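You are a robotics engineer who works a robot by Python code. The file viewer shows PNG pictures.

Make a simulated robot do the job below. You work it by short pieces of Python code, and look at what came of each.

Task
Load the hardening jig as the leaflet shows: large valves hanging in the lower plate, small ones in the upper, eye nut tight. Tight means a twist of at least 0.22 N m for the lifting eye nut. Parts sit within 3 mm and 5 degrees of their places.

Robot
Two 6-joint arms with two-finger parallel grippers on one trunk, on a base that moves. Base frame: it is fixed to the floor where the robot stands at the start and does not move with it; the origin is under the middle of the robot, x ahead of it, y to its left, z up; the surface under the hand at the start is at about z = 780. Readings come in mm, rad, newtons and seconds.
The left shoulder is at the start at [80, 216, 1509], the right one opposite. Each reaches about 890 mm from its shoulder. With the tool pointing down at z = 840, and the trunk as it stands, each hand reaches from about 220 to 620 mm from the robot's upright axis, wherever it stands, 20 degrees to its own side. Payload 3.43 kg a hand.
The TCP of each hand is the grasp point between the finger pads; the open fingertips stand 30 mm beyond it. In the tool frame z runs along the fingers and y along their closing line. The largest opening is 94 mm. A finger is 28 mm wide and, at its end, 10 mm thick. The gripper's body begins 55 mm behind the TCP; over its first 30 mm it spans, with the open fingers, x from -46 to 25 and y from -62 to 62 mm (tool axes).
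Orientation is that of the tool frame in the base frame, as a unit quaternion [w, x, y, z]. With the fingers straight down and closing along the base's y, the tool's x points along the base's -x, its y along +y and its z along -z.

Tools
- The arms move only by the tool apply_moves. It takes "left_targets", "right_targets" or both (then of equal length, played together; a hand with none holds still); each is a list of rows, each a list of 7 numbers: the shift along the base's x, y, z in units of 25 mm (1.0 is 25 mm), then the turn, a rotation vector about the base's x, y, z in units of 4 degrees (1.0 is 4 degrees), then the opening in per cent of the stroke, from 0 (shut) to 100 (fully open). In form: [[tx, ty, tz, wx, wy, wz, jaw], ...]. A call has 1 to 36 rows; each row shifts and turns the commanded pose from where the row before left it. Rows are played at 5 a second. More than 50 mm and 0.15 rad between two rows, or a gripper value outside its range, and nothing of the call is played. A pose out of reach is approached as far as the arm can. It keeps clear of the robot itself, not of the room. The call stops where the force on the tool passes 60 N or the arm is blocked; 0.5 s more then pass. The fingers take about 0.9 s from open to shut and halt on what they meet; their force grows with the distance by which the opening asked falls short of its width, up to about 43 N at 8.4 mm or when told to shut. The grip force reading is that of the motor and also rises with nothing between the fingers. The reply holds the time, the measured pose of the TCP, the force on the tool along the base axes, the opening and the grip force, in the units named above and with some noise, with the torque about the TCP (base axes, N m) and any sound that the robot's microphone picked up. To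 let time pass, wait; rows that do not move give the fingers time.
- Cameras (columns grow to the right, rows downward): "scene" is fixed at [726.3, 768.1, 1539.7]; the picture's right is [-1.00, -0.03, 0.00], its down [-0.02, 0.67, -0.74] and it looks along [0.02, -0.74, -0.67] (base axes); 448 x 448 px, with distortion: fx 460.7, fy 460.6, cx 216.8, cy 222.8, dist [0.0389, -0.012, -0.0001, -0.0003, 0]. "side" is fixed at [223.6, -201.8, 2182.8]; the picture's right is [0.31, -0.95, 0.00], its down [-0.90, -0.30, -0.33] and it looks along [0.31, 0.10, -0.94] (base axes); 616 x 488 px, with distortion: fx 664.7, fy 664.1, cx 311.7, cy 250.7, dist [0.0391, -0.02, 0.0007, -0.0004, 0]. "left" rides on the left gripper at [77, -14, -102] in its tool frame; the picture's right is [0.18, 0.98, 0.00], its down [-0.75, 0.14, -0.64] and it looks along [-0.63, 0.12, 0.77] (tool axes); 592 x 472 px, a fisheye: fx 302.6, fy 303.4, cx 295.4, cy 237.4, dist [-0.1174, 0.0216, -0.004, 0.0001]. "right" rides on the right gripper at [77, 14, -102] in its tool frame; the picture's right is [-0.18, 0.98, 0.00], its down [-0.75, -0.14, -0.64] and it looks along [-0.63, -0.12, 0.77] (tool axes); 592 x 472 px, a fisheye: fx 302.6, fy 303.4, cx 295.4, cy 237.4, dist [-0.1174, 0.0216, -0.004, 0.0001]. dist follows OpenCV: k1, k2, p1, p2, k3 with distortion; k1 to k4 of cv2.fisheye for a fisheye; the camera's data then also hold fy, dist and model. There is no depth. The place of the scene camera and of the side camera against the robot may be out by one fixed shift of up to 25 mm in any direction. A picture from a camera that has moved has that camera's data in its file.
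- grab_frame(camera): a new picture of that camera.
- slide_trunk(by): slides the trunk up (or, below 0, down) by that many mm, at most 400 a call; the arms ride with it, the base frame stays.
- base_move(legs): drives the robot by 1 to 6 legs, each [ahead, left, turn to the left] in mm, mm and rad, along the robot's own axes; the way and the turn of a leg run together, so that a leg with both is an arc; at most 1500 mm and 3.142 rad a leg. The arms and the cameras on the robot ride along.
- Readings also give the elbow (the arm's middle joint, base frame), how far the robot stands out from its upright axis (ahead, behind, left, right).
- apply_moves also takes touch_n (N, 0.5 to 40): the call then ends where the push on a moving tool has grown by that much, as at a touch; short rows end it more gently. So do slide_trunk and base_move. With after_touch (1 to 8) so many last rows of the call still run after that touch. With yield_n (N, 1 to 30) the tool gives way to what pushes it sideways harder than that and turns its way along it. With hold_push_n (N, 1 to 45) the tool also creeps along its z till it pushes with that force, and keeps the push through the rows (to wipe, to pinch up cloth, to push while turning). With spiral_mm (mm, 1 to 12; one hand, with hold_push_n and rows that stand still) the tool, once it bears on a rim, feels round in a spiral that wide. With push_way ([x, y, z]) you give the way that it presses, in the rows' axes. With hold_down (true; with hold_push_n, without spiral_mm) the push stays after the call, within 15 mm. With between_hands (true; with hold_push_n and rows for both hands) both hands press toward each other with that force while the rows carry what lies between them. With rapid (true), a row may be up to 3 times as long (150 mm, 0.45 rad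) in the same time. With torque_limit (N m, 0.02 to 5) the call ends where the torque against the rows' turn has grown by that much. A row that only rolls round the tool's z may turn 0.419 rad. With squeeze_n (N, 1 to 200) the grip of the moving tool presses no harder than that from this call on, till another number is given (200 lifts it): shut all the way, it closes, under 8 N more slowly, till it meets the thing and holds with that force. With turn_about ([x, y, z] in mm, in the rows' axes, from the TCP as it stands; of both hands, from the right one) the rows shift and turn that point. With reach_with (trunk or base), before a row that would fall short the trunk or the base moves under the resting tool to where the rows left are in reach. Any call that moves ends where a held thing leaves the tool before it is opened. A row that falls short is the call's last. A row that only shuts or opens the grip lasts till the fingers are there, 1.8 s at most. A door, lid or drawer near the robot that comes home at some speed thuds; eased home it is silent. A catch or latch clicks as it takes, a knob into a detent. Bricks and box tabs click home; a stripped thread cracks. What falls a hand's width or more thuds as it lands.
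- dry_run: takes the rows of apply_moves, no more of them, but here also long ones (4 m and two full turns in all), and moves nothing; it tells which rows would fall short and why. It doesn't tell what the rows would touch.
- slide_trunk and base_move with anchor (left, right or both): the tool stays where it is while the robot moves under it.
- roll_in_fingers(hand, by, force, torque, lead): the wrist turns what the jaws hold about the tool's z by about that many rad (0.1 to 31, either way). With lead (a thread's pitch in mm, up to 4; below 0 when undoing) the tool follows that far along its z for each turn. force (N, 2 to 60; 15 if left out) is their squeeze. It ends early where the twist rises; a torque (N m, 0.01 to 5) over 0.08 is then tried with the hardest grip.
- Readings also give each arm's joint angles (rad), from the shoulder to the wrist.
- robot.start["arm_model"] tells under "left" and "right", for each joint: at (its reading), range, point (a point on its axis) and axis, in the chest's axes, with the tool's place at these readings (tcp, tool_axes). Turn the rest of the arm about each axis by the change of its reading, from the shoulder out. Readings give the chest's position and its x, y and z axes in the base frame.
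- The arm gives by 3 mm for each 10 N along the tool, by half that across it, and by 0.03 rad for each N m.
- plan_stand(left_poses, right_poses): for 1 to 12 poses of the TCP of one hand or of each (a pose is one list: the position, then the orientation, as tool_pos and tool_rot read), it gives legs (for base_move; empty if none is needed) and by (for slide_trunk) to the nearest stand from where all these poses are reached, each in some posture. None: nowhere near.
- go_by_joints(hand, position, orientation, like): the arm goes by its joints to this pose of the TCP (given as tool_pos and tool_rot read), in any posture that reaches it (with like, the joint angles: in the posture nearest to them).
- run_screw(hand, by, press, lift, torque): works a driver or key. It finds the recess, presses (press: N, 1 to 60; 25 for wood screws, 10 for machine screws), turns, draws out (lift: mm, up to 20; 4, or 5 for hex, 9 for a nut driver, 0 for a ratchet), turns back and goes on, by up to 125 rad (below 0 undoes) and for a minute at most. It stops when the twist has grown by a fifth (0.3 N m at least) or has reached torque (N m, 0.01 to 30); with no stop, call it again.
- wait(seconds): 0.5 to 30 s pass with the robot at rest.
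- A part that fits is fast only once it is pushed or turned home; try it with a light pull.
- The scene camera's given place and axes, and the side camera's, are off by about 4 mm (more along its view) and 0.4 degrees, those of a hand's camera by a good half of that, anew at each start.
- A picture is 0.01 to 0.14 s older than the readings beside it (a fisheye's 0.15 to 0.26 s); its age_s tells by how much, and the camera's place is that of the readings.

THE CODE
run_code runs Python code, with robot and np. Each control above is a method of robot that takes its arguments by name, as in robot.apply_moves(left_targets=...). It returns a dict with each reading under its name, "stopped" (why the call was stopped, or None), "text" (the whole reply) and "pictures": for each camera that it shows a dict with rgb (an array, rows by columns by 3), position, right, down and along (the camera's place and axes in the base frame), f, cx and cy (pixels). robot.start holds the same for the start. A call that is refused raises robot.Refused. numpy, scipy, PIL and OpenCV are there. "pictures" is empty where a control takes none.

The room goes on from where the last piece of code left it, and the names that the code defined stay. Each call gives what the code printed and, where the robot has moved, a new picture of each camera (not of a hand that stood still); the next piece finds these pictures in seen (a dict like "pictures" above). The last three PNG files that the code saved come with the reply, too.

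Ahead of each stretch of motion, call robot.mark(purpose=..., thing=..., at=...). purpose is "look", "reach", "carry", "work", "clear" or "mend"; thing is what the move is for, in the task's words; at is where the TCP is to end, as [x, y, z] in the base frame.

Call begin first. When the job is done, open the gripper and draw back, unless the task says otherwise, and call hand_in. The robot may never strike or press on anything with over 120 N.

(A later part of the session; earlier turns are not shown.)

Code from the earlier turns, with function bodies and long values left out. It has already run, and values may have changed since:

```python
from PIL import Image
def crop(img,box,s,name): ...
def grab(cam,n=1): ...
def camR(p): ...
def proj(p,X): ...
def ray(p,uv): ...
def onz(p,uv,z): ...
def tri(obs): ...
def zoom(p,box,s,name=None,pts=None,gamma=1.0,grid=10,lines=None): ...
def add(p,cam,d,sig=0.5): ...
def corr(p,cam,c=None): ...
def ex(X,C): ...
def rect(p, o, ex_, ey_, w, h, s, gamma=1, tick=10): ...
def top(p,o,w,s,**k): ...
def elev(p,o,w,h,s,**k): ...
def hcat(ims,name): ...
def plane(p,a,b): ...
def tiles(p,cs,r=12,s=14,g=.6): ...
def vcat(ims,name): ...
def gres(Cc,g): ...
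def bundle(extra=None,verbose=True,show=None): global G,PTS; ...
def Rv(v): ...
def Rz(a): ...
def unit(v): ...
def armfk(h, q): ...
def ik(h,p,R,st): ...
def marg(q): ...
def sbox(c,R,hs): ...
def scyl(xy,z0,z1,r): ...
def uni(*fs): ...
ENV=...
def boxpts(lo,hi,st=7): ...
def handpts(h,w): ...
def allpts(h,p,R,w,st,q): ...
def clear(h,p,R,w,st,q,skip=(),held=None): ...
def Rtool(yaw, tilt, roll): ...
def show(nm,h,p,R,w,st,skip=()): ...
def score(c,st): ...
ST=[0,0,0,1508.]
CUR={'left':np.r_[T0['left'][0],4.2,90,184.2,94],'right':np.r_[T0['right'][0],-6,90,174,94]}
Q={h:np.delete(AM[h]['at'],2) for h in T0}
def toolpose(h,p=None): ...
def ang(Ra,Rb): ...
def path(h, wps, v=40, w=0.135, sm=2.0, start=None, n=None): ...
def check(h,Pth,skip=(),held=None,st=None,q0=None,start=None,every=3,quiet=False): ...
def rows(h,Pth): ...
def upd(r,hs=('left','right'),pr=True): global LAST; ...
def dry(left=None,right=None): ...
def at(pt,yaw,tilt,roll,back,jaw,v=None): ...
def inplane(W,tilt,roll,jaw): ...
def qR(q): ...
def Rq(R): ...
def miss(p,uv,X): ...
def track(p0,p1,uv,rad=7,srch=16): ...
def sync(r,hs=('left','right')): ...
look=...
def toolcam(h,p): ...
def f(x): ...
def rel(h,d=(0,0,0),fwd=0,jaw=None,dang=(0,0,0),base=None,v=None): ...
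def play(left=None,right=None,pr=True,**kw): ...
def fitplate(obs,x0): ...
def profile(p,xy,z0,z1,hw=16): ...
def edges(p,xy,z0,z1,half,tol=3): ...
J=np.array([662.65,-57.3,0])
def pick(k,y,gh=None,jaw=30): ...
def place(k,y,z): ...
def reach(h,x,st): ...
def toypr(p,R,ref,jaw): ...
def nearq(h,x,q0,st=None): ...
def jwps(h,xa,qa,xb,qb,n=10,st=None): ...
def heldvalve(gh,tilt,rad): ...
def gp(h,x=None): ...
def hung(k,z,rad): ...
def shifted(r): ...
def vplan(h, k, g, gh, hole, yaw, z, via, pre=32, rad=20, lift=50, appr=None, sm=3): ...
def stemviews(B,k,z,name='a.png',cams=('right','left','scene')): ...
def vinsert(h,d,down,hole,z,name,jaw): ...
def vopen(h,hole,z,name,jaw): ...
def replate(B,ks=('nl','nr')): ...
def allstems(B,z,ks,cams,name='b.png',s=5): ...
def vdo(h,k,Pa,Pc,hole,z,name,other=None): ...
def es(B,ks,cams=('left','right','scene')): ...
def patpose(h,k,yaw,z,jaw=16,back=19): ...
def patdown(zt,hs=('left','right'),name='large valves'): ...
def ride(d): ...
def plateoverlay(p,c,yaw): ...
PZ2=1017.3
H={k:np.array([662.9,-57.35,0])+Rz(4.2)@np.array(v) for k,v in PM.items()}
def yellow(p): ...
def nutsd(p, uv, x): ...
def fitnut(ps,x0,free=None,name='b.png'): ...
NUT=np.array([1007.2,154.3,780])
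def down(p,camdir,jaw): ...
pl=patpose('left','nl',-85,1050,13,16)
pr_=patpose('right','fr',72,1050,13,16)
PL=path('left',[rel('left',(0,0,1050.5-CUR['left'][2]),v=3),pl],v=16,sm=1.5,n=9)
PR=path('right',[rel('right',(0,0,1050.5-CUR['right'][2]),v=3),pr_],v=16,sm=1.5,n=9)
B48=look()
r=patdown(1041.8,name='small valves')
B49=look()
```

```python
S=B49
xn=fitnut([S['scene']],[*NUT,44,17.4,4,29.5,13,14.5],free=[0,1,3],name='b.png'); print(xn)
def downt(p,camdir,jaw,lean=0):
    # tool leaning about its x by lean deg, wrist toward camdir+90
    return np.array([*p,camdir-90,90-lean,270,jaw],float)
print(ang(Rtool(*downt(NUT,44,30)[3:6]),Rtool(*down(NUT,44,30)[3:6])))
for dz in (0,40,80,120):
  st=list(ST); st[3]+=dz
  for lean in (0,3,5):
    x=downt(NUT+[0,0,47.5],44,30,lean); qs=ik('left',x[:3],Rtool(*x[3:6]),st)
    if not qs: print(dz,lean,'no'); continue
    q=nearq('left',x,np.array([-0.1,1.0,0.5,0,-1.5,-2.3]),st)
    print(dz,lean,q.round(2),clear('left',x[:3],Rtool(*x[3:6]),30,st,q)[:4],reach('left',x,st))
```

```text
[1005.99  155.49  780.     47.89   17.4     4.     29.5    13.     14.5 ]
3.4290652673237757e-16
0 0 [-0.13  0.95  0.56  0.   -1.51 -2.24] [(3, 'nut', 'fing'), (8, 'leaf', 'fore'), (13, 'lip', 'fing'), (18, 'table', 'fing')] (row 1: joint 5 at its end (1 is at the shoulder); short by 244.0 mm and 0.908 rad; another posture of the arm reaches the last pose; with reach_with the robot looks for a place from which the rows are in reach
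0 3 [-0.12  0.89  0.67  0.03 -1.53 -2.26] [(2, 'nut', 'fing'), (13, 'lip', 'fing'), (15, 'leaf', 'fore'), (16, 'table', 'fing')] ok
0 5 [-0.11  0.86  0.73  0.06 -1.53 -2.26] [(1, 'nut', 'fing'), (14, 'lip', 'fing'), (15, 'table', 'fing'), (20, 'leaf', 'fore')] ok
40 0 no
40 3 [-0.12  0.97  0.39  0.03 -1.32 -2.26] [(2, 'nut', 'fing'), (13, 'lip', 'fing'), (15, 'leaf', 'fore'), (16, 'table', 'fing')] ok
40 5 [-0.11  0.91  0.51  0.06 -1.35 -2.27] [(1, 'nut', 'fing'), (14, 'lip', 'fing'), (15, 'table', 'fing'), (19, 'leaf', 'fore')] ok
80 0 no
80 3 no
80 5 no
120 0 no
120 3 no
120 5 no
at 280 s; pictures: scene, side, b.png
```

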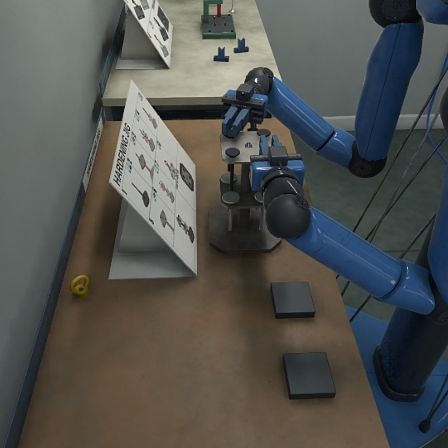

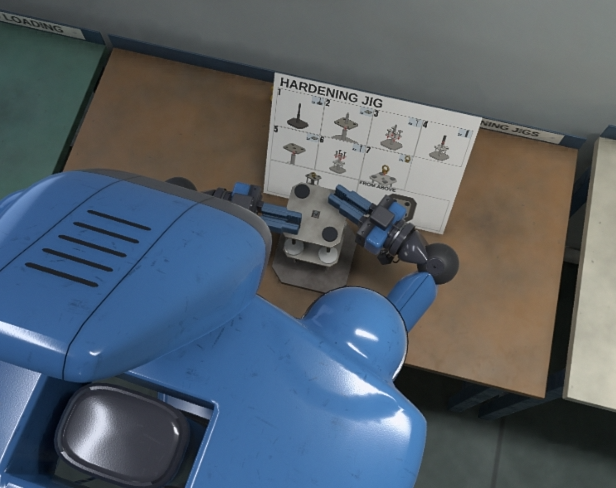

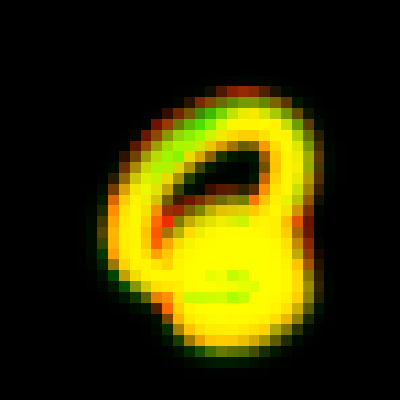

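```python
qr0=Q['right']
for bx,by in ((200,130),(170,110),(150,100),(130,70),(100,20)):
    st=[bx,by,0,1505]
    o=[]
    for z in (1062,1110,1130):
        x=down(J+[0,0,z],-65,10); q=nearq('left',x,np.array([-.7,.8,1,0,-1.9,2.8]),st); o.append(q.round(2))
    xr=np.array(at(J+[0,0,1035],84,0,-180,140,70)); xr[4]=30
    print(st,*o,'R',nearq('right',xr,qr0,st).round(2))
print(xr,nearq('right',xr,qr0).round(2),clear('right',xr[:3],Rtool(*xr[3:6]),70,ST,nearq('right',xr,qr0))[:4],reach('right',xr,ST))
print(LAST['text'])
```

```text
[200, 130, 0, 1505] [-0.81  0.61  1.19  0.   -1.8   2.82] [-0.81  0.64  1.3   0.   -1.93  2.82] [-0.81  0.66  1.33  0.   -1.99  2.82] R [ 0.69  0.28  1.32  0.98 -2.08 -1.87]
[170, 110, 0, 1505] [-0.75  0.64  1.15  0.   -1.79  2.75] [-0.75  0.66  1.26  0.   -1.92  2.75] [-0.75  0.68  1.29  0.   -1.97  2.75] R [ 0.61  0.31  1.27  0.99 -2.01 -1.83]
[150, 100, 0, 1505] [-0.71  0.66  1.1   0.   -1.76  2.72] [-0.71  0.69  1.21  0.   -1.9   2.72] [-0.71  0.7   1.24  0.   -1.95  2.72] R [ 0.57  0.35  1.21  0.99 -1.97 -1.83]
[130, 70, 0, 1505] [-0.65  0.65  1.12  0.   -1.77  2.66] [-0.65  0.68  1.23  0.   -1.9   2.66] [-0.65  0.69  1.26  0.   -1.96  2.66] R [ 0.5   0.35  1.21  1.01 -1.9  -1.78]
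[100, 20, 0, 1505] [-0.55  0.64  1.14  0.   -1.78  2.55] [-0.55  0.67  1.25  0.   -1.91  2.55] [-0.55  0.68  1.28  0.   -1.96  2.55] R [ 0.38  0.37  1.17  1.03 -1.79 -1.73]
[ 648.02 -196.53 1035.     84.     30.   -180.     70.  ] [ 0.62  0.11  2.35  1.6  -2.29 -0.81] [(42, 'A', 'fing'), (51, 'u_nr', 'fing'), (62, 'table', 'fore'), (63, 'u_fr', 'fing')] (row 1: joint 5 at its end (1 is at the shoulder); short by 48.0 mm and 0.262 rad; the last pose is in reach with the trunk moved by -300.0 mm; with reach_with the robot looks for a place from which the rows ar
clock: 279.7
left_tool_pos: [622.7, -7.3, 1043.9]
left_tool_rot: [0.52, 0.476, 0.522, -0.48]
left_force: [-0.4, 0.0, 1.2]
left_mean force: [-0.09, 0.12, 0.71]
left_torque: [-0.03, 0.04, 0.0]
left_grip_width: 13.3
left_finger_force: 0.4
left_joint angles: [-0.176, -0.274, 0.0, 2.393, 1.433, -1.347, -1.002]
left_elbow: [320.6, 246.1, 908.3]
right_tool_pos: [696.6, -105.2, 1044.0]
right_tool_rot: [0.572, -0.415, 0.574, 0.415]
right_force: [-0.1, 0.3, 0.4]
right_mean force: [0.14, -0.06, 1.01]
right_torque: [0.02, -0.02, 0.01]
right_grip_width: 12.6
right_finger_force: 0.3
right_joint angles: [0.396, -0.147, 0.0, 2.283, 1.611, -1.637, -1.002]
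right_elbow: [361.0, -188.1, 905.3]
trunk travel left (down, up): [-600.0, 240.0]
robot x, y, heading: [301.1, 22.9, 0.001]
stands out: [423.0, 382.0, 328.0, 373.0]
chest position: [301.6, 20.3, 1269.3]
chest axes: [[1.0, -0.0001, 0.0], [0.0001, 1.0, 0.0], [0.0, 0.0, 1.0]]
at 280 s; pictures: scene, side
```

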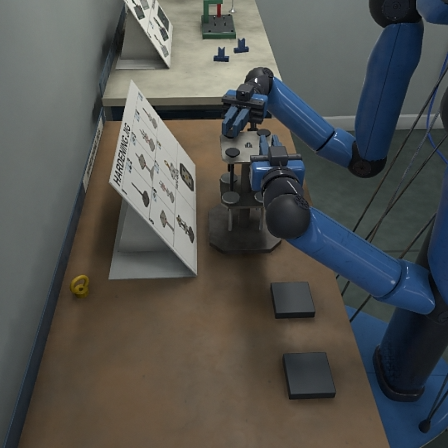

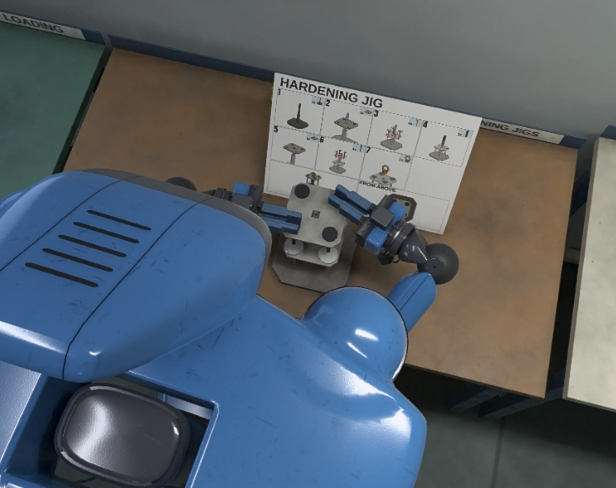

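```python
ST2=[120,50,0,1505]
sts=[list(ST),[ST[0],ST[1],0,1390],[ST[0],ST[1],0,1505],[210,35,0,1505],ST2]
res=[]
for hd in (80,88,96):
  for D in (250,280):
    for yaw in (55,62,70,78):
      for tilt in (0,10,15,20,25,30):
        R=Rtool(yaw,tilt,-180); c=J+[0,0,1040]-D*Rz(hd)[:,0]; p=c-R@np.array([77,14,-102.]); x=np.r_[p,yaw,tilt,-180,60]
        q=qr0; mm=9
        for st in sts: q=nearq('right',x,q,st); mm=min(mm,marg(q))
        if mm>.06: res.append((tilt,hd-yaw,hd,D,yaw,round(mm,2),p.round().tolist(),round(np.linalg.norm(p[:2]-J[:2]))))
for r_ in sorted(res,key=lambda r:(-r[0],r[1]))[:40]: print(r_)
```

```text
(30, 41, 96, 250, 55, np.float64(0.08), [773.0, -210.0, 1056.0], 188)
(25, 33, 88, 250, 55, np.float64(0.09), [737.0, -213.0, 1067.0], 172)
(25, 34, 96, 250, 62, np.float64(0.07), [760.0, -202.0, 1067.0], 174)
(25, 41, 96, 250, 55, np.float64(0.14), [772.0, -212.0, 1067.0], 189)
(25, 41, 96, 280, 55, np.float64(0.1), [775.0, -241.0, 1067.0], 216)
(20, 25, 80, 250, 55, np.float64(0.1), [701.0, -211.0, 1077.0], 159)
(20, 26, 88, 250, 62, np.float64(0.08), [724.0, -206.0, 1077.0], 161)
(20, 33, 88, 250, 55, np.float64(0.15), [735.0, -215.0, 1077.0], 174)
(20, 33, 88, 280, 55, np.float64(0.1), [734.0, -245.0, 1077.0], 201)
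(20, 34, 96, 250, 62, np.float64(0.12), [759.0, -205.0, 1077.0], 176)
(20, 34, 96, 280, 62, np.float64(0.08), [762.0, -234.0, 1077.0], 203)
(20, 41, 96, 250, 55, np.float64(0.19), [770.0, -214.0, 1077.0], 190)
(20, 41, 96, 280, 55, np.float64(0.16), [773.0, -244.0, 1077.0], 217)
(15, 18, 80, 250, 62, np.float64(0.09), [687.0, -205.0, 1088.0], 150)
(15, 25, 80, 250, 55, np.float64(0.11), [699.0, -215.0, 1088.0], 161)
(15, 25, 80, 280, 55, np.float64(0.11), [693.0, -244.0, 1088.0], 189)
(15, 26, 88, 250, 62, np.float64(0.13), [722.0, -209.0, 1088.0], 163)
(15, 26, 88, 280, 62, np.float64(0.09), [721.0, -239.0, 1088.0], 191)
(15, 26, 96, 250, 70, np.float64(0.09), [742.0, -199.0, 1088.0], 163)
(15, 33, 88, 250, 55, np.float64(0.2), [733.0, -218.0, 1088.0], 176)
(15, 33, 88, 280, 55, np.float64(0.16), [732.0, -248.0, 1088.0], 203)
(15, 34, 96, 250, 62, np.float64(0.17), [757.0, -208.0, 1088.0], 178)
(15, 34, 96, 280, 62, np.float64(0.13), [760.0, -238.0, 1088.0], 205)
(15, 41, 96, 250, 55, np.float64(0.25), [768.0, -217.0, 1088.0], 191)
(15, 41, 96, 280, 55, np.float64(0.21), [771.0, -247.0, 1088.0], 218)
(10, 18, 80, 250, 62, np.float64(0.13), [685.0, -210.0, 1098.0], 154)
(10, 18, 88, 250, 70, np.float64(0.08), [706.0, -205.0, 1098.0], 154)
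(10, 25, 80, 250, 55, np.float64(0.12), [696.0, -218.0, 1098.0], 164)
(10, 25, 80, 280, 55, np.float64(0.15), [691.0, -248.0, 1098.0], 193)
(10, 26, 88, 250, 62, np.float64(0.18), [720.0, -213.0, 1098.0], 166)
(10, 26, 88, 280, 62, np.float64(0.13), [719.0, -243.0, 1098.0], 194)
(10, 26, 96, 250, 70, np.float64(0.14), [741.0, -204.0, 1098.0], 166)
(10, 26, 96, 280, 70, np.float64(0.08), [744.0, -234.0, 1098.0], 194)
(10, 33, 88, 250, 55, np.float64(0.21), [731.0, -222.0, 1098.0], 178)
(10, 33, 88, 280, 55, np.float64(0.21), [730.0, -252.0, 1098.0], 206)
(10, 34, 96, 250, 62, np.float64(0.23), [755.0, -212.0, 1098.0], 180)
(10, 34, 96, 280, 62, np.float64(0.18), [758.0, -242.0, 1098.0], 208)
(10, 41, 96, 250, 55, np.float64(0.29), [766.0, -221.0, 1098.0], 193)
(10, 41, 96, 280, 55, np.float64(0.26), [769.0, -251.0, 1098.0], 220)
(0, 18, 80, 250, 62, np.float64(0.13), [679.0, -220.0, 1117.0], 164)
at 280 s; pictures: none, as the robot has not moved
```

```python
NUT=np.array([1006.8,154.7,780.]); 
g=downt(NUT+[0,0,47.5],45,34,4); 
g[:3]=NUT+[0,0,40]-7.5*Rtool(*g[3:6])[:,2]
hov=rel('left',fwd=-72,base=g); print(g,hov)
w1=rel('left',(0,0,8),v=3); w2=rel('left',(12,70,14),dang=(3,3,2),v=24)
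w3=np.array([740,180,1000,-66,35,215,24.]); w4=np.array([900,215,935,-52,70,255,32.])
PL=path('left',[w1,w2,w3,w4,np.r_[hov,24]],v=34,sm=3)
check('left',PL,every=2)
xr=np.array([722,-219,1083,62,15,-180,13.])
PR=path('right',[rel('right',(0,0,8),v=3),xr],v=18,sm=3); check('right',PR)
N=len(PL); PR2=np.r_[PR,np.repeat(PR[-1:],N-len(PR),0)]; dry(PL,PR2)
```

```text
[1006.43  155.07  827.48  -45.     86.    270.     34.  ] [1002.88  158.62  899.31  -45.     86.    270.     34.  ]
0 [ 623   -8 1044  -85    0  180   13] [-0.18 -0.28  2.39  1.43 -1.35 -1.01]
2 [ 623   -8 1048  -85    0  180   13] [-0.17 -0.27  2.4   1.43 -1.35 -1.  ]
4 [ 626   11 1053  -84    1  181   13] [-0.09 -0.27  2.43  1.45 -1.42 -0.98]
6 [ 637   53 1054  -82    4  183   13] [ 0.09 -0.24  2.45  1.49 -1.57 -0.98]
8 [ 662   93 1042  -78   11  191   16] [ 0.22 -0.16  2.43  1.42 -1.7  -1.06]
10 [ 695  130 1024  -73   21  201   19] [ 0.29 -0.06  2.4   1.29 -1.82 -1.2 ]
12 [ 729  165 1006  -68   31  211   23] [ 0.31  0.04  2.34  1.13 -1.91 -1.37]
14 [772 187 987 -63  42 223  26] [ 0.26  0.15  2.24  0.91 -1.97 -1.56]
16 [822 198 967 -59  53 235  28] [ 0.18  0.27  2.09  0.67 -2.   -1.77]
18 [871 208 947 -55  64 248  31] [ 0.11  0.4   1.89  0.44 -2.01 -1.99]
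20 [915 205 930 -51  72 257  32] [ 0.04  0.52  1.65  0.27 -1.98 -2.14]
22 [954 185 916 -48  78 263  33] [-0.04  0.65  1.41  0.15 -1.91 -2.19]
24 [990 166 904 -46  84 268  34] [-0.09  0.79  1.11  0.07 -1.82 -2.23]
26 [1003  159  899  -45   86  270   34] [-0.11  0.86  0.97  0.04 -1.77 -2.24]
left 27 rows; joint margin -0.0 max dq 0.15 closest [(2, 'u_nl', 'fing', 0), (11, 'A', 'fing', 0), (25, 'post', 'fing', 0), (31, 'leaf', 'fore', 26), (36, 'u_fl', 'fing', 5)]
0 [ 696 -106 1042   72    0 -180   13] [ 0.4  -0.15  2.27  1.61 -1.64 -1.01]
3 [ 697 -110 1049   72    0 -180   13] [ 0.41 -0.13  2.29  1.61 -1.65 -0.98]
6 [ 706 -148 1062   68    6 -180   13] [ 0.52 -0.05  2.32  1.59 -1.74 -0.88]
9 [ 717 -195 1076   64   12 -180   13] [ 0.63  0.07  2.32  1.56 -1.84 -0.77]
12 [ 722 -219 1083   62   15 -180   13] [ 0.68  0.14  2.31  1.54 -1.89 -0.72]
right 13 rows; joint margin 0.12 max dq 0.04 closest [(0, 'u_fr', 'fing', 0), (10, 'A', 'fing', 0), (26, 'post', 'fing', 0), (31, 'u_nr', 'fing', 0), (39, 'u_fl', 'fing', 0)]
every row is in reach
at 280 s; pictures: scene, side
```

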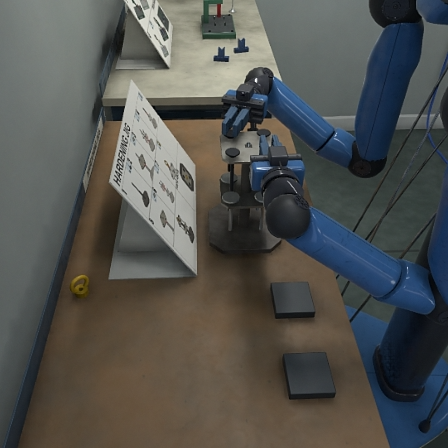

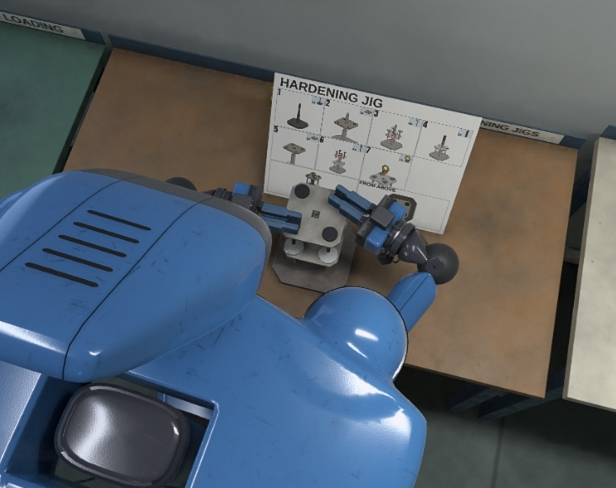

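```python
w3=np.array([745,178,1005,-64,28,215,24.]); w4=np.array([905,212,935,-50,61,255,32.])
PL=path('left',[w1,w2,w3,w4,np.r_[hov,24]],v=34,sm=3)
q=check('left',PL,every=3)
print(clear('left',hov[:3],Rtool(*hov[3:6]),34,ST,q)[:6]); print(ENV['wall'](np.array([[1000,200,930.]])),ENV['lip'](np.array([[1000,200,800.]])))
qg=nearq('left',g,q); print(clear('left',g[:3],Rtool(*g[3:6]),34,ST,qg)[:6])
X,r_,n=allpts('left',g[:3],Rtool(*g[3:6]),34,ST,qg); i=(X[:,0]+r_).argmax(); print(X[i],r_[i],n[i])
im=Image.fromarray(B49['scene']['rgb'].astype(np.uint8)).resize((1344,1344),Image.BICUBIC); from PIL import ImageDraw; dr=ImageDraw.Draw(im)
for u,v in proj(B49['scene'],X): dr.ellipse([3*u-1,3*v-1,3*u+3,3*v+3],fill='red')
for a in ([1053,0,780],[1053,0,830],[1075,0,830]):
    for y in range(-300,500,25):
        u,v=proj(B49['scene'],np.array(a)+[0,y,0])[0]; dr.ellipse([3*u,3*v,3*u+2,3*v+2],fill='yellow')
u,v=proj(B49['scene'],[918,114,1044])[0]; dr.ellipse([3*u-2,3*v-2,3*u+4,3*v+4],outline='cyan')
im.crop((0,200,800,1150)).save('b.png')
```

```text
0 [ 623   -8 1044  -85    0  180   13] [-0.18 -0.28  2.39  1.43 -1.35 -1.01]
3 [ 624   -2 1050  -85    0  180   13] [-0.15 -0.27  2.41  1.44 -1.37 -0.99]
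6 [ 638   55 1054  -82    4  183   13] [ 0.1  -0.24  2.44  1.49 -1.57 -0.99]
9 [ 686  116 1033  -74   15  197   18] [ 0.28 -0.12  2.4   1.37 -1.73 -1.18]
12 [ 744  171 1006  -65   28  214   24] [ 0.33  0.03  2.31  1.14 -1.83 -1.44]
15 [816 193 974 -58  43 233  28] [ 0.24  0.2   2.13  0.82 -1.87 -1.73]
18 [890 207 942 -51  58 251  31] [ 0.13  0.39  1.85  0.49 -1.88 -2.02]
21 [953 186 917 -48  73 262  33] [-0.01  0.6   1.47  0.22 -1.87 -2.17]
24 [999 161 901 -45  85 269  34] [-0.1   0.83  1.01  0.06 -1.78 -2.23]
25 [1003  159  899  -45   86  270   34] [-0.11  0.86  0.97  0.04 -1.77 -2.24]
left 26 rows; joint margin 0.12 max dq 0.17 closest [(2, 'u_nl', 'fing', 0), (11, 'A', 'fing', 0), (25, 'post', 'fing', 0), (31, 'leaf', 'fore', 25), (36, 'u_fl', 'fing', 5)]
[(31, 'leaf', 'fore'), (39, 'nut', 'fing'), (45, 'lip', 'fing'), (87, 'table', 'fing'), (145, 'A', 'fore'), (155, 'u_fl', 'fore')]
[257.5] [47.5]
[(3, 'nut', 'fing'), (13, 'lip', 'fing'), (16, 'table', 'fing'), (18, 'leaf', 'fore'), (143, 'A', 'fore'), (153, 'u_fl', 'fore')]
[1081.37  230.03  913.69] 0.0 cam
at 280 s; pictures: b.png
```

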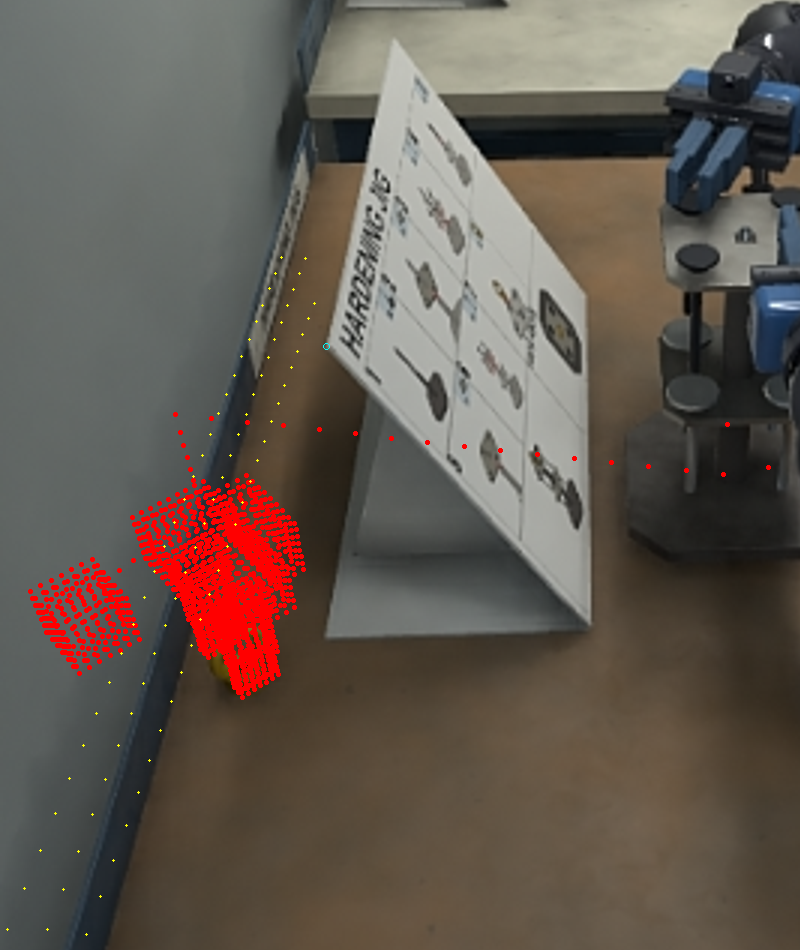

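```python
p=B49['side']; im=Image.fromarray((255*(p['rgb']/255.)**.6).astype(np.uint8)).resize((616*4,488*4),Image.BICUBIC); dr=ImageDraw.Draw(im)
for x,c in ((1257,'red'),(1080,'yellow')):
    for y in range(-1200,1500,20):
        u,v=proj(p,[x,y,0])[0]; dr.ellipse([4*u,4*v,4*u+3,4*v+3],fill=c)
hcat([im.crop((0,0,700,700)),im.crop((1900,400,2464,1100))],'b.png')
```

```text
at 280 s; pictures: b.png
```

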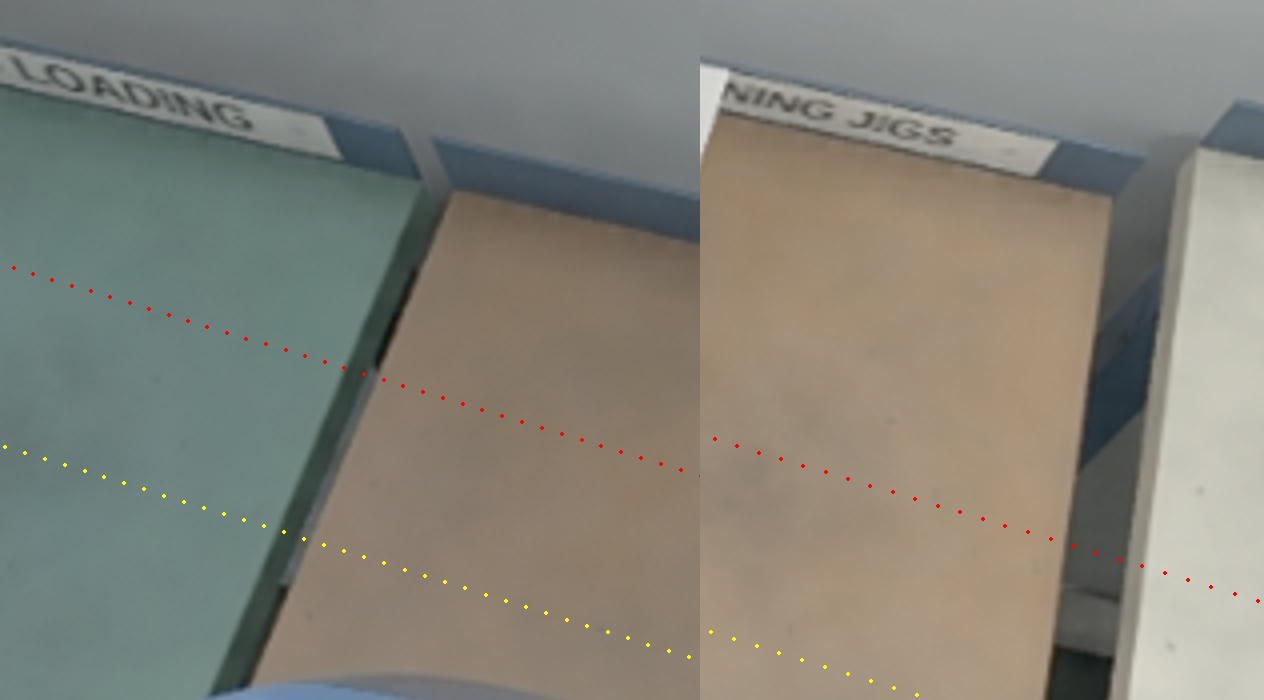

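```python
ENV['wall']=lambda X:1160-X[:,0]
robot.mark(purpose='reach',thing='eye nut',at=g[:3].tolist())
r=play(left=PL,right=PR,pr=False); print(r['stopped'])
B50=look()
xn=fitnut([B50['scene'],B50['left']],[*NUT,45,17.4,4,29.5,13,14.5],free=[0,1,3],name='b.png'); print(xn)
```

```text
None
t 285.6 stopped: None chest [301.9, 20.1, 1269.3]
left pos [1004.56  158.07  898.82] err [ 1.68 -0.55 -0.49] rot err deg [-0.21  0.03  0.28] read [1003.8, 158.6, 898.9] 
  F [0.4, 0.9, 0.0] T [0.03, -0.04, 0.02] w 33.2 gf 0.1 q [-0.11  0.86  0.96  0.05 -1.77 -2.23]
right pos [ 721.77 -218.76 1080.86] err [-0.23  0.24 -2.14] rot err deg [ 0.46 -0.03  0.21] read [722.1, -218.8, 1083.5] 
  F [-0.8, 0.4, 0.7] T [-0.03, 0.03, 0.0] w 12.6 gf 0.0 q [ 0.68  0.14  2.31  1.55 -1.89 -0.72]
[1007.97  155.17  780.     52.65   17.4     4.     29.5    13.     14.5 ]
at 286 s; pictures: scene, right, left, side, b.png
```

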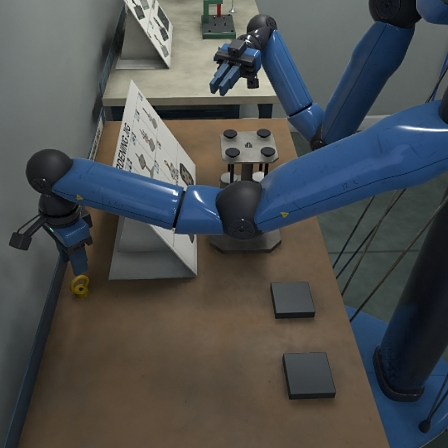

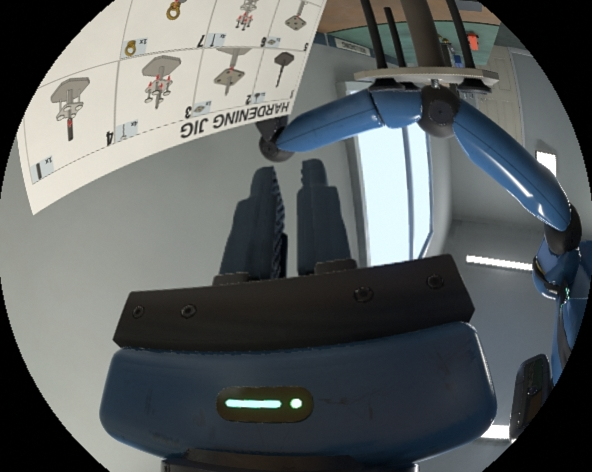

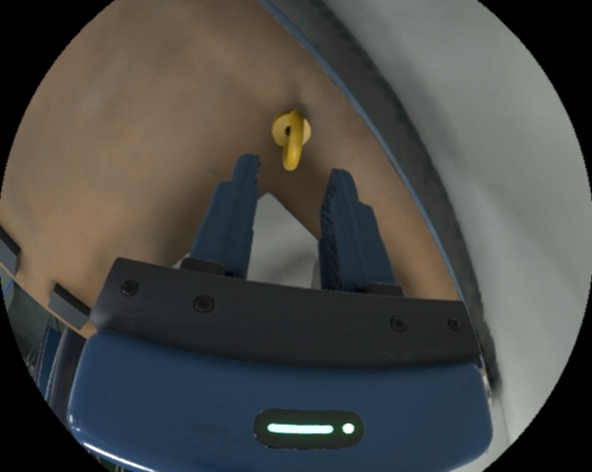

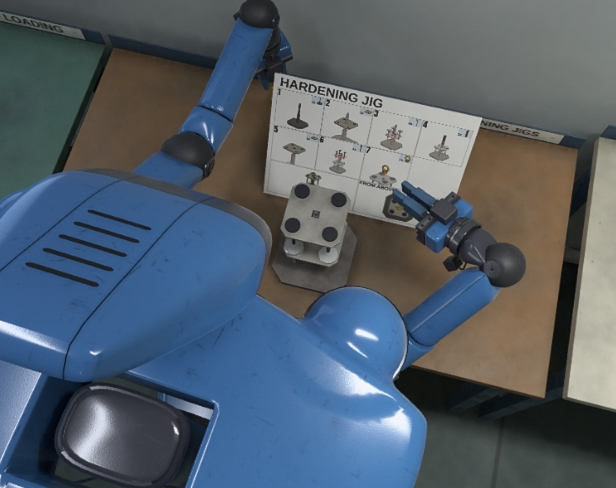

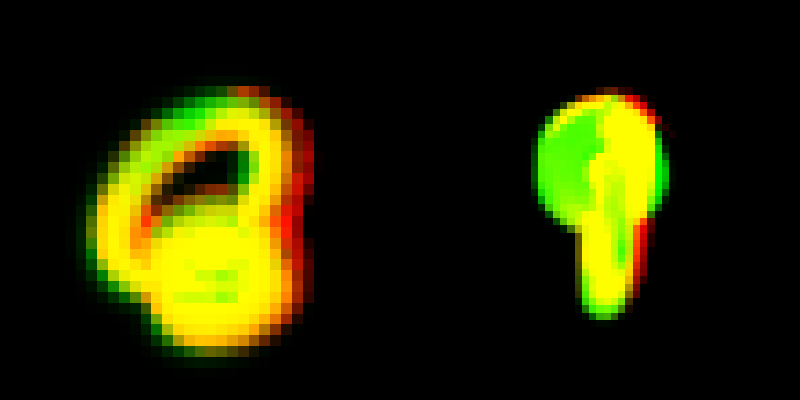

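```python
def nutdraw(p,x,half=40,s=12,T=None):
    T=T or (lambda X:X)
    c=proj(p,T(np.array([x[:3]])+[0,0,22]))[0]; u0,v0=int(c[0])-half,int(c[1])-half
    im=Image.fromarray((255*(np.clip(p['rgbf'],0,255)/255.)**.8).astype(np.uint8)).crop((u0,v0,u0+2*half,v0+2*half)).resize((2*half*s,)*2,Image.BICUBIC); dr=ImageDraw.Draw(im)
    t=np.linspace(0,2*np.pi,48)[:,None]; u=Rz(x[3])[:,0]; n=Rz(x[3])[:,1]; o=np.array(x[:3])
    ring=lambda R:o+[0,0,x[6]]+R*(np.cos(t)*u+np.sin(t)*[0,0,1])
    circ=lambda R,z:o+[0,0,z]+R*(np.cos(t)*u+np.sin(t)*n)
    for X,col in ((ring(x[4])+x[5]*n,'red'),(ring(x[4])-x[5]*n,'red'),(ring(x[4]+x[5]),'blue'),(circ(x[7],0),'cyan'),(circ(x[7],x[8]),'lime'),(circ(3.7,x[8]),'white')):
        for a,b in (proj(p,T(X))-[u0,v0]+.5)*s: dr.ellipse([a-1,b-1,a+1,b+1],fill=col)
    return im
x0=[1007.6,155.4,780,47,17.4,4,29.5,13,14.5]
hcat([nutdraw(B50['left'],x0,38,11),nutdraw(B50['scene'],x0,16,22)],'b.png')
```

```text
at 286 s; pictures: b.png
```

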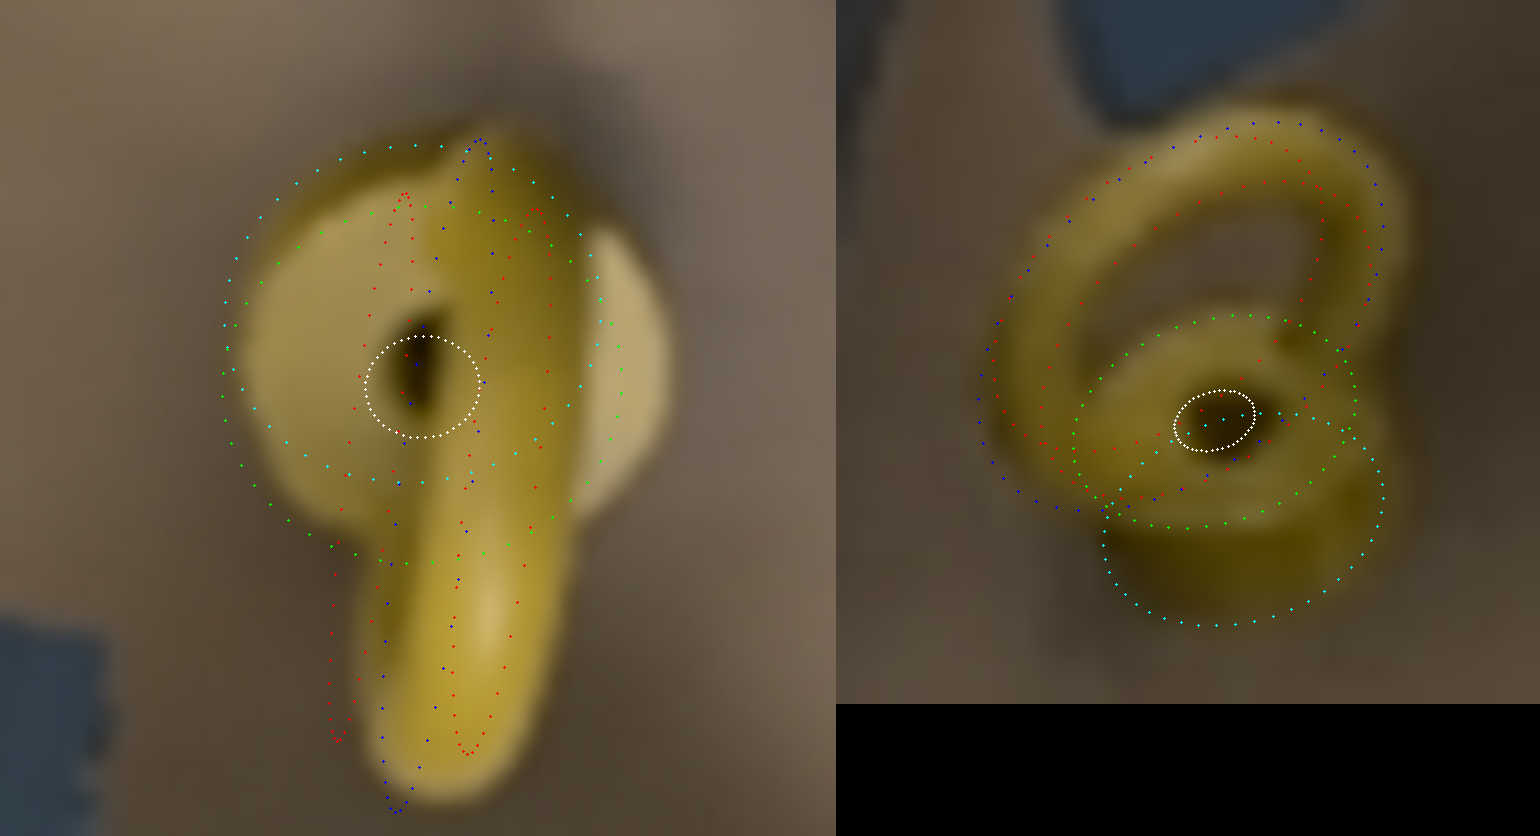

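```python
I=B50['left']['rgbf']; c=proj(B50['left'],np.array([x0[:3]])+[0,0,22])[0].astype(int)-38
for nm,(a,b) in dict(col=(320,350),colR=(630,380),ring=(490,620),ringd=(520,230),tabL=(150,300),tabR=(760,400),sh=(450,80),tabB=(600,700),side=(350,180)).items():
    v=I[c[1]+b//11,c[0]+a//11]; print(nm,v.round(),round((v[1]-v[2])/(v[1]+5),2))
_y=yellow
def yellow(p):
    I=p['rgbf']; k=(I[...,1]-I[...,2])/(I[...,1]+5)
    return np.clip((k-.27)/.08,0,1) if p['rgb'].shape[1]==592 else _y(p)
xl=fitnut([B50['left']],[1010.6,155.2,780,47,17.4,4.3,29.5,14.1,14.5],free=[0,1,3,5,7],name='c.png'); print(xl)
xs=fitnut([B49['scene']],[1006.6,155.2,780,47,17.4,4.3,29.5,14.1,14.5],free=[0,1,3],name='a.png'); print(xs)
hcat([nutdraw(B50['left'],xl,38,11),nutdraw(B50['scene'],xs,16,22)],'b.png')
```

```text
col [137. 114.  56.] 0.49
colR [171. 147.  93.] 0.35
ring [193. 164.  84.] 0.47
ringd [92. 74. 10.] 0.82
tabL [82. 68. 51.] 0.22
tabR [94. 79. 66.] 0.16
sh [70. 58. 46.] 0.2
tabB [59. 47. 33.] 0.27
side [77. 59. 11.] 0.75
[1009.38  154.72  780.     48.16   17.4     5.53   29.5    14.65   14.5 ]
[1006.19  155.09  780.     48.54   17.4     4.3    29.5    14.1    14.5 ]
at 286 s; pictures: c.png, a.png, b.png
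```

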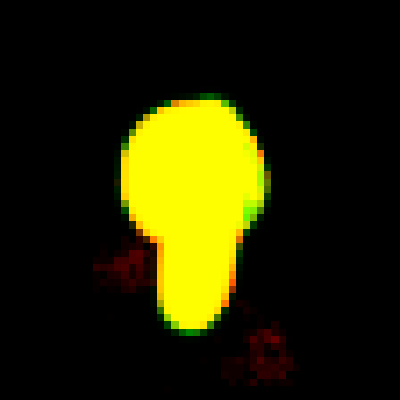

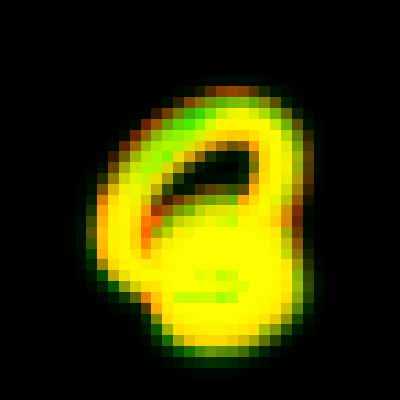

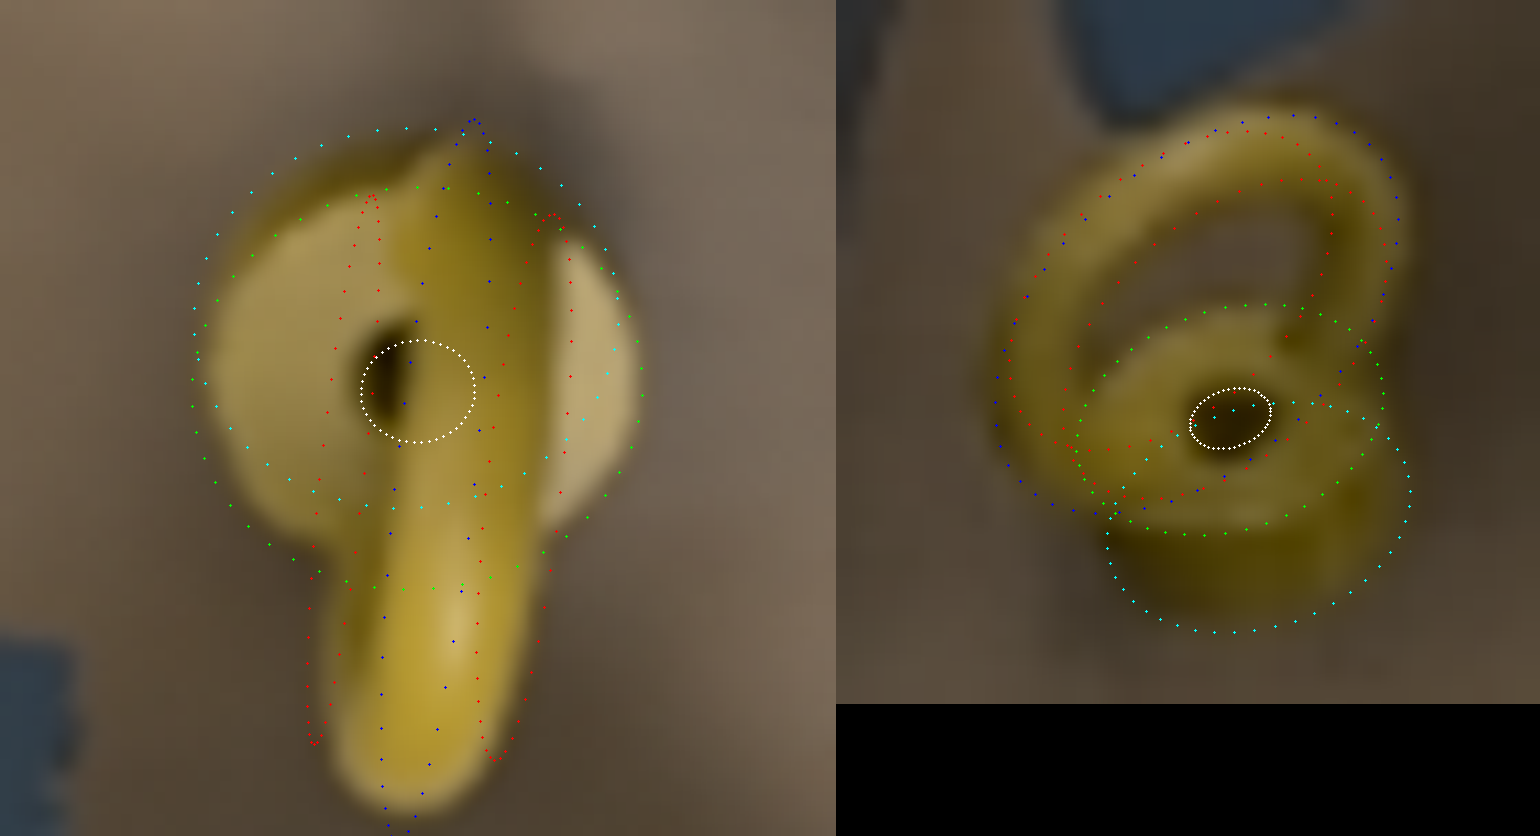

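```python
NUT=np.array([1007.7,155.8,780.])
g=downt(NUT,48,34,4); g[:3]=NUT+[0,0,35]-13.5*Rtool(*g[3:6])[:,2]
PL=path('left',[g],v=11,sm=2); check('left',PL,skip=('nut',),quiet=True)
robot.mark(purpose='reach',thing='eye nut',at=g[:3].tolist())
r=play(left=PL,pr=False); print(r['stopped'])
B51=look(['left','scene','side'])
xl=fitnut([B51['left']],[1009,155.2,780,48,17.4,5,29.5,14.3,14.5],free=[0,1,3,5,7],name='c.png'); print(xl)
p,R=toolpose('left',B51['left']); print('nut base in tool',R.T@(xl[:3]-p),'ring',R.T@(xl[:3]+[0,0,35]-p))
hcat([nutdraw(B51['left'],xl,55,8),nutdraw(B51['scene'],xs,22,18)],'b.png')
```

```text
left 9 rows; joint margin 0.24 max dq 0.04 closest [(11, 'lip', 'fing', 8), (17, 'table', 'fing', 8), (18, 'leaf', 'fore', 6), (82, 'wall', 'cam', 0), (144, 'A', 'fore', 4)]
None
t 288.3 stopped: None chest [301.8, 20.2, 1269.3]
left pos [1007.54  156.63  828.78] err [0.54 0.2  0.32] rot err deg [-0.2   0.33  0.11] read [1008.4, 156.8, 829.1] 
  F [0.8, -0.8, -0.2] T [0.01, 0.02, -0.03] w 33.2 gf 0.0 q [-0.11  0.88  0.7   0.04 -1.53 -2.19]
[1009.34  157.44  780.     53.18   17.4     5.84   29.5    13.26   14.5 ]
nut base in tool [ 2.12 -2.51 48.71] ring [ 1.89 -0.14 13.79]
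at 288 s; pictures: scene, left, side, c.png, b.png
```

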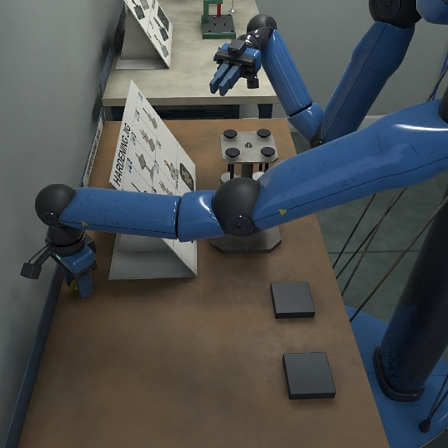

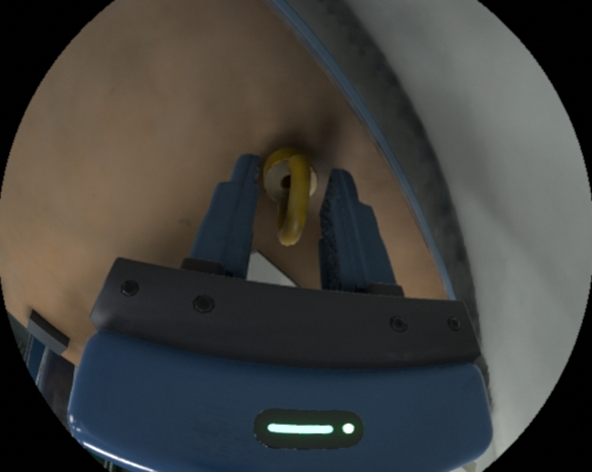

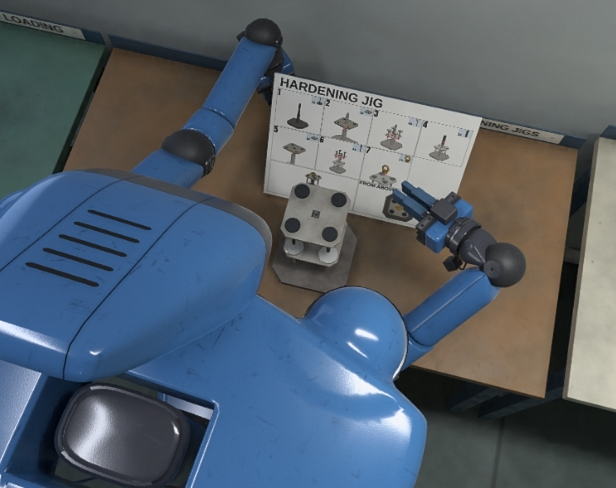

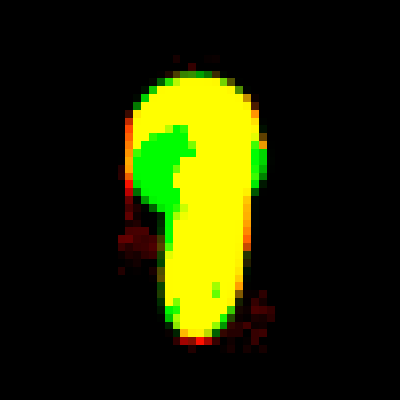

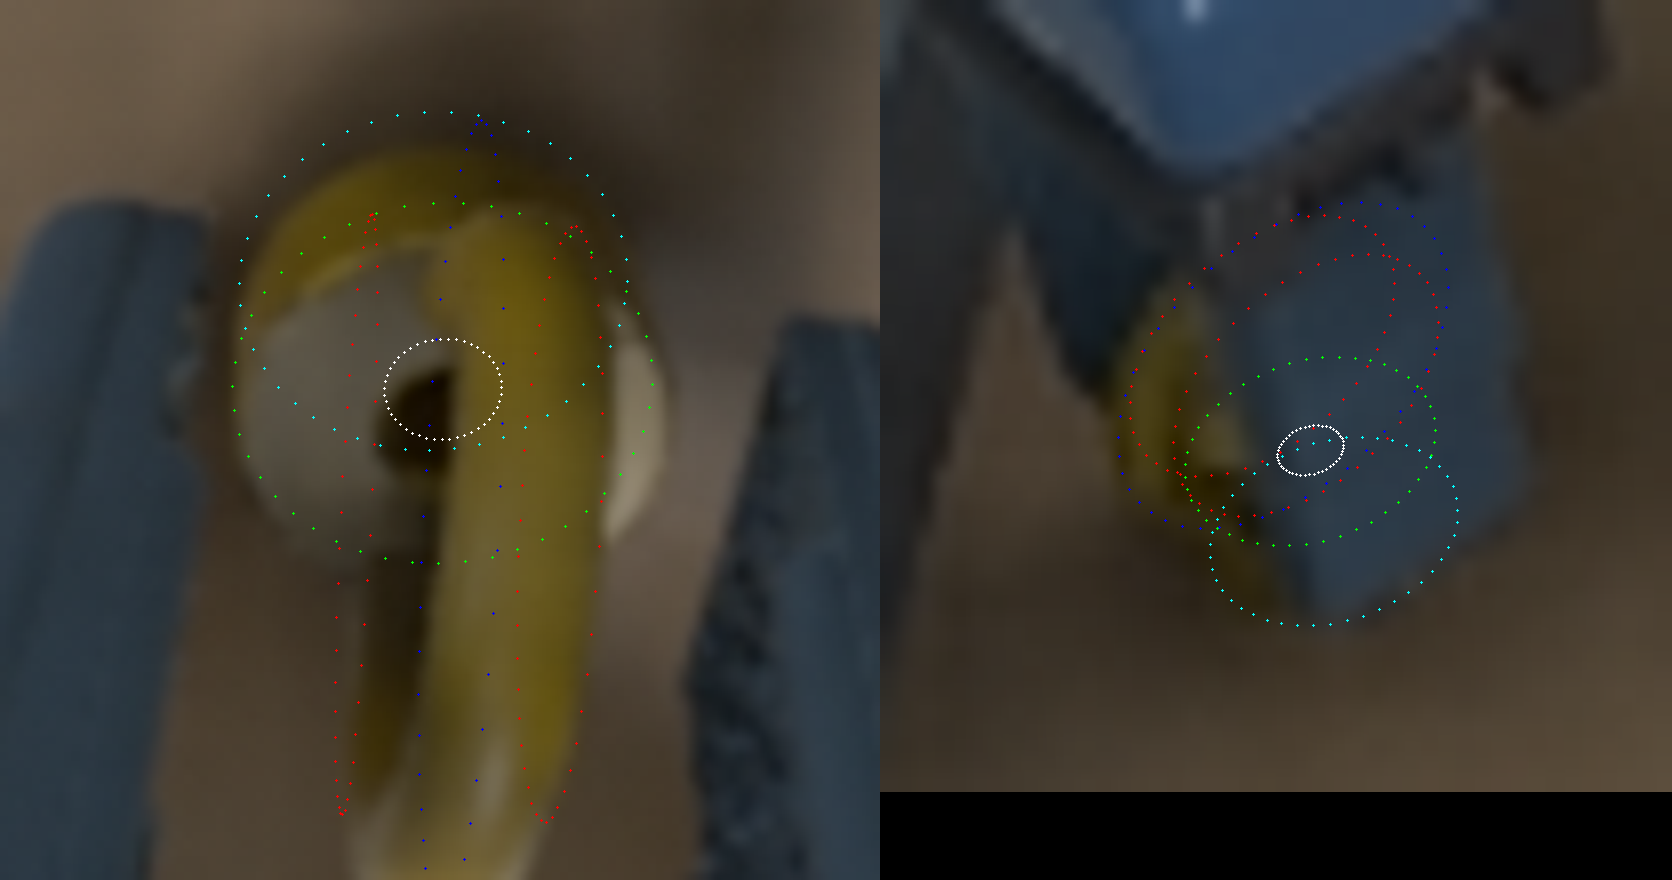

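```python
r=play(left=[rel('left',jaw=22),rel('left',jaw=12),rel('left',jaw=0)],pr=False)
B52=look(['left','scene'])
lift=downt(CUR['left'][:3]+[-12,14,70],48,0,4)
PL=path('left',[rel('left',(0,0,10),v=5),lift],v=22,sm=2)
t_=np.linspace(0,2*np.pi,16); NUTP=np.r_[np.c_[13.3*np.cos(t_),13.3*np.sin(t_),0*t_+48.7],np.c_[22*np.cos(t_),0*t_,19+22*np.sin(t_)]]
q=check('left',PL,skip=('nut',),held=NUTP)
Image.fromarray(B52['left']['rgb'].astype(np.uint8)).crop((220,120,370,270)).resize((900,900),Image.BICUBIC).save('b.png')
```

```text
t 289.8 stopped: None chest [300.8, 19.9, 1267.9]
left pos [1009.01  156.53  830.98] err [2.01 0.1  2.51] rot err deg [-0.12  0.16  0.17] read [1008.2, 157.8, 831.8] 
  F [0.7, -0.6, 4.4] T [0.05, 0.06, -0.01] w 8.0 gf 43.0 q [-0.11  0.88  0.7   0.04 -1.54 -2.19]
0 [1007  156  830  -42   86  270    0] [-0.11  0.87  0.73  0.04 -1.54 -2.19]
3 [1003  161  858  -42   86  270    0] [-0.11  0.84  0.87  0.04 -1.66 -2.19]
6 [995 170 898 -42  86 270   0] [-0.09  0.82  1.04  0.04 -1.8  -2.2 ]
left 7 rows; joint margin 0.2 max dq 0.09 closest [(-1, 'table', 'held', 0), (18, 'leaf', 'fore', 1), (23, 'lip', 'fing', 0), (82, 'wall', 'cam', 0), (144, 'A', 'fore', 0)]
at 290 s; pictures: scene, left, side, b.png
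```

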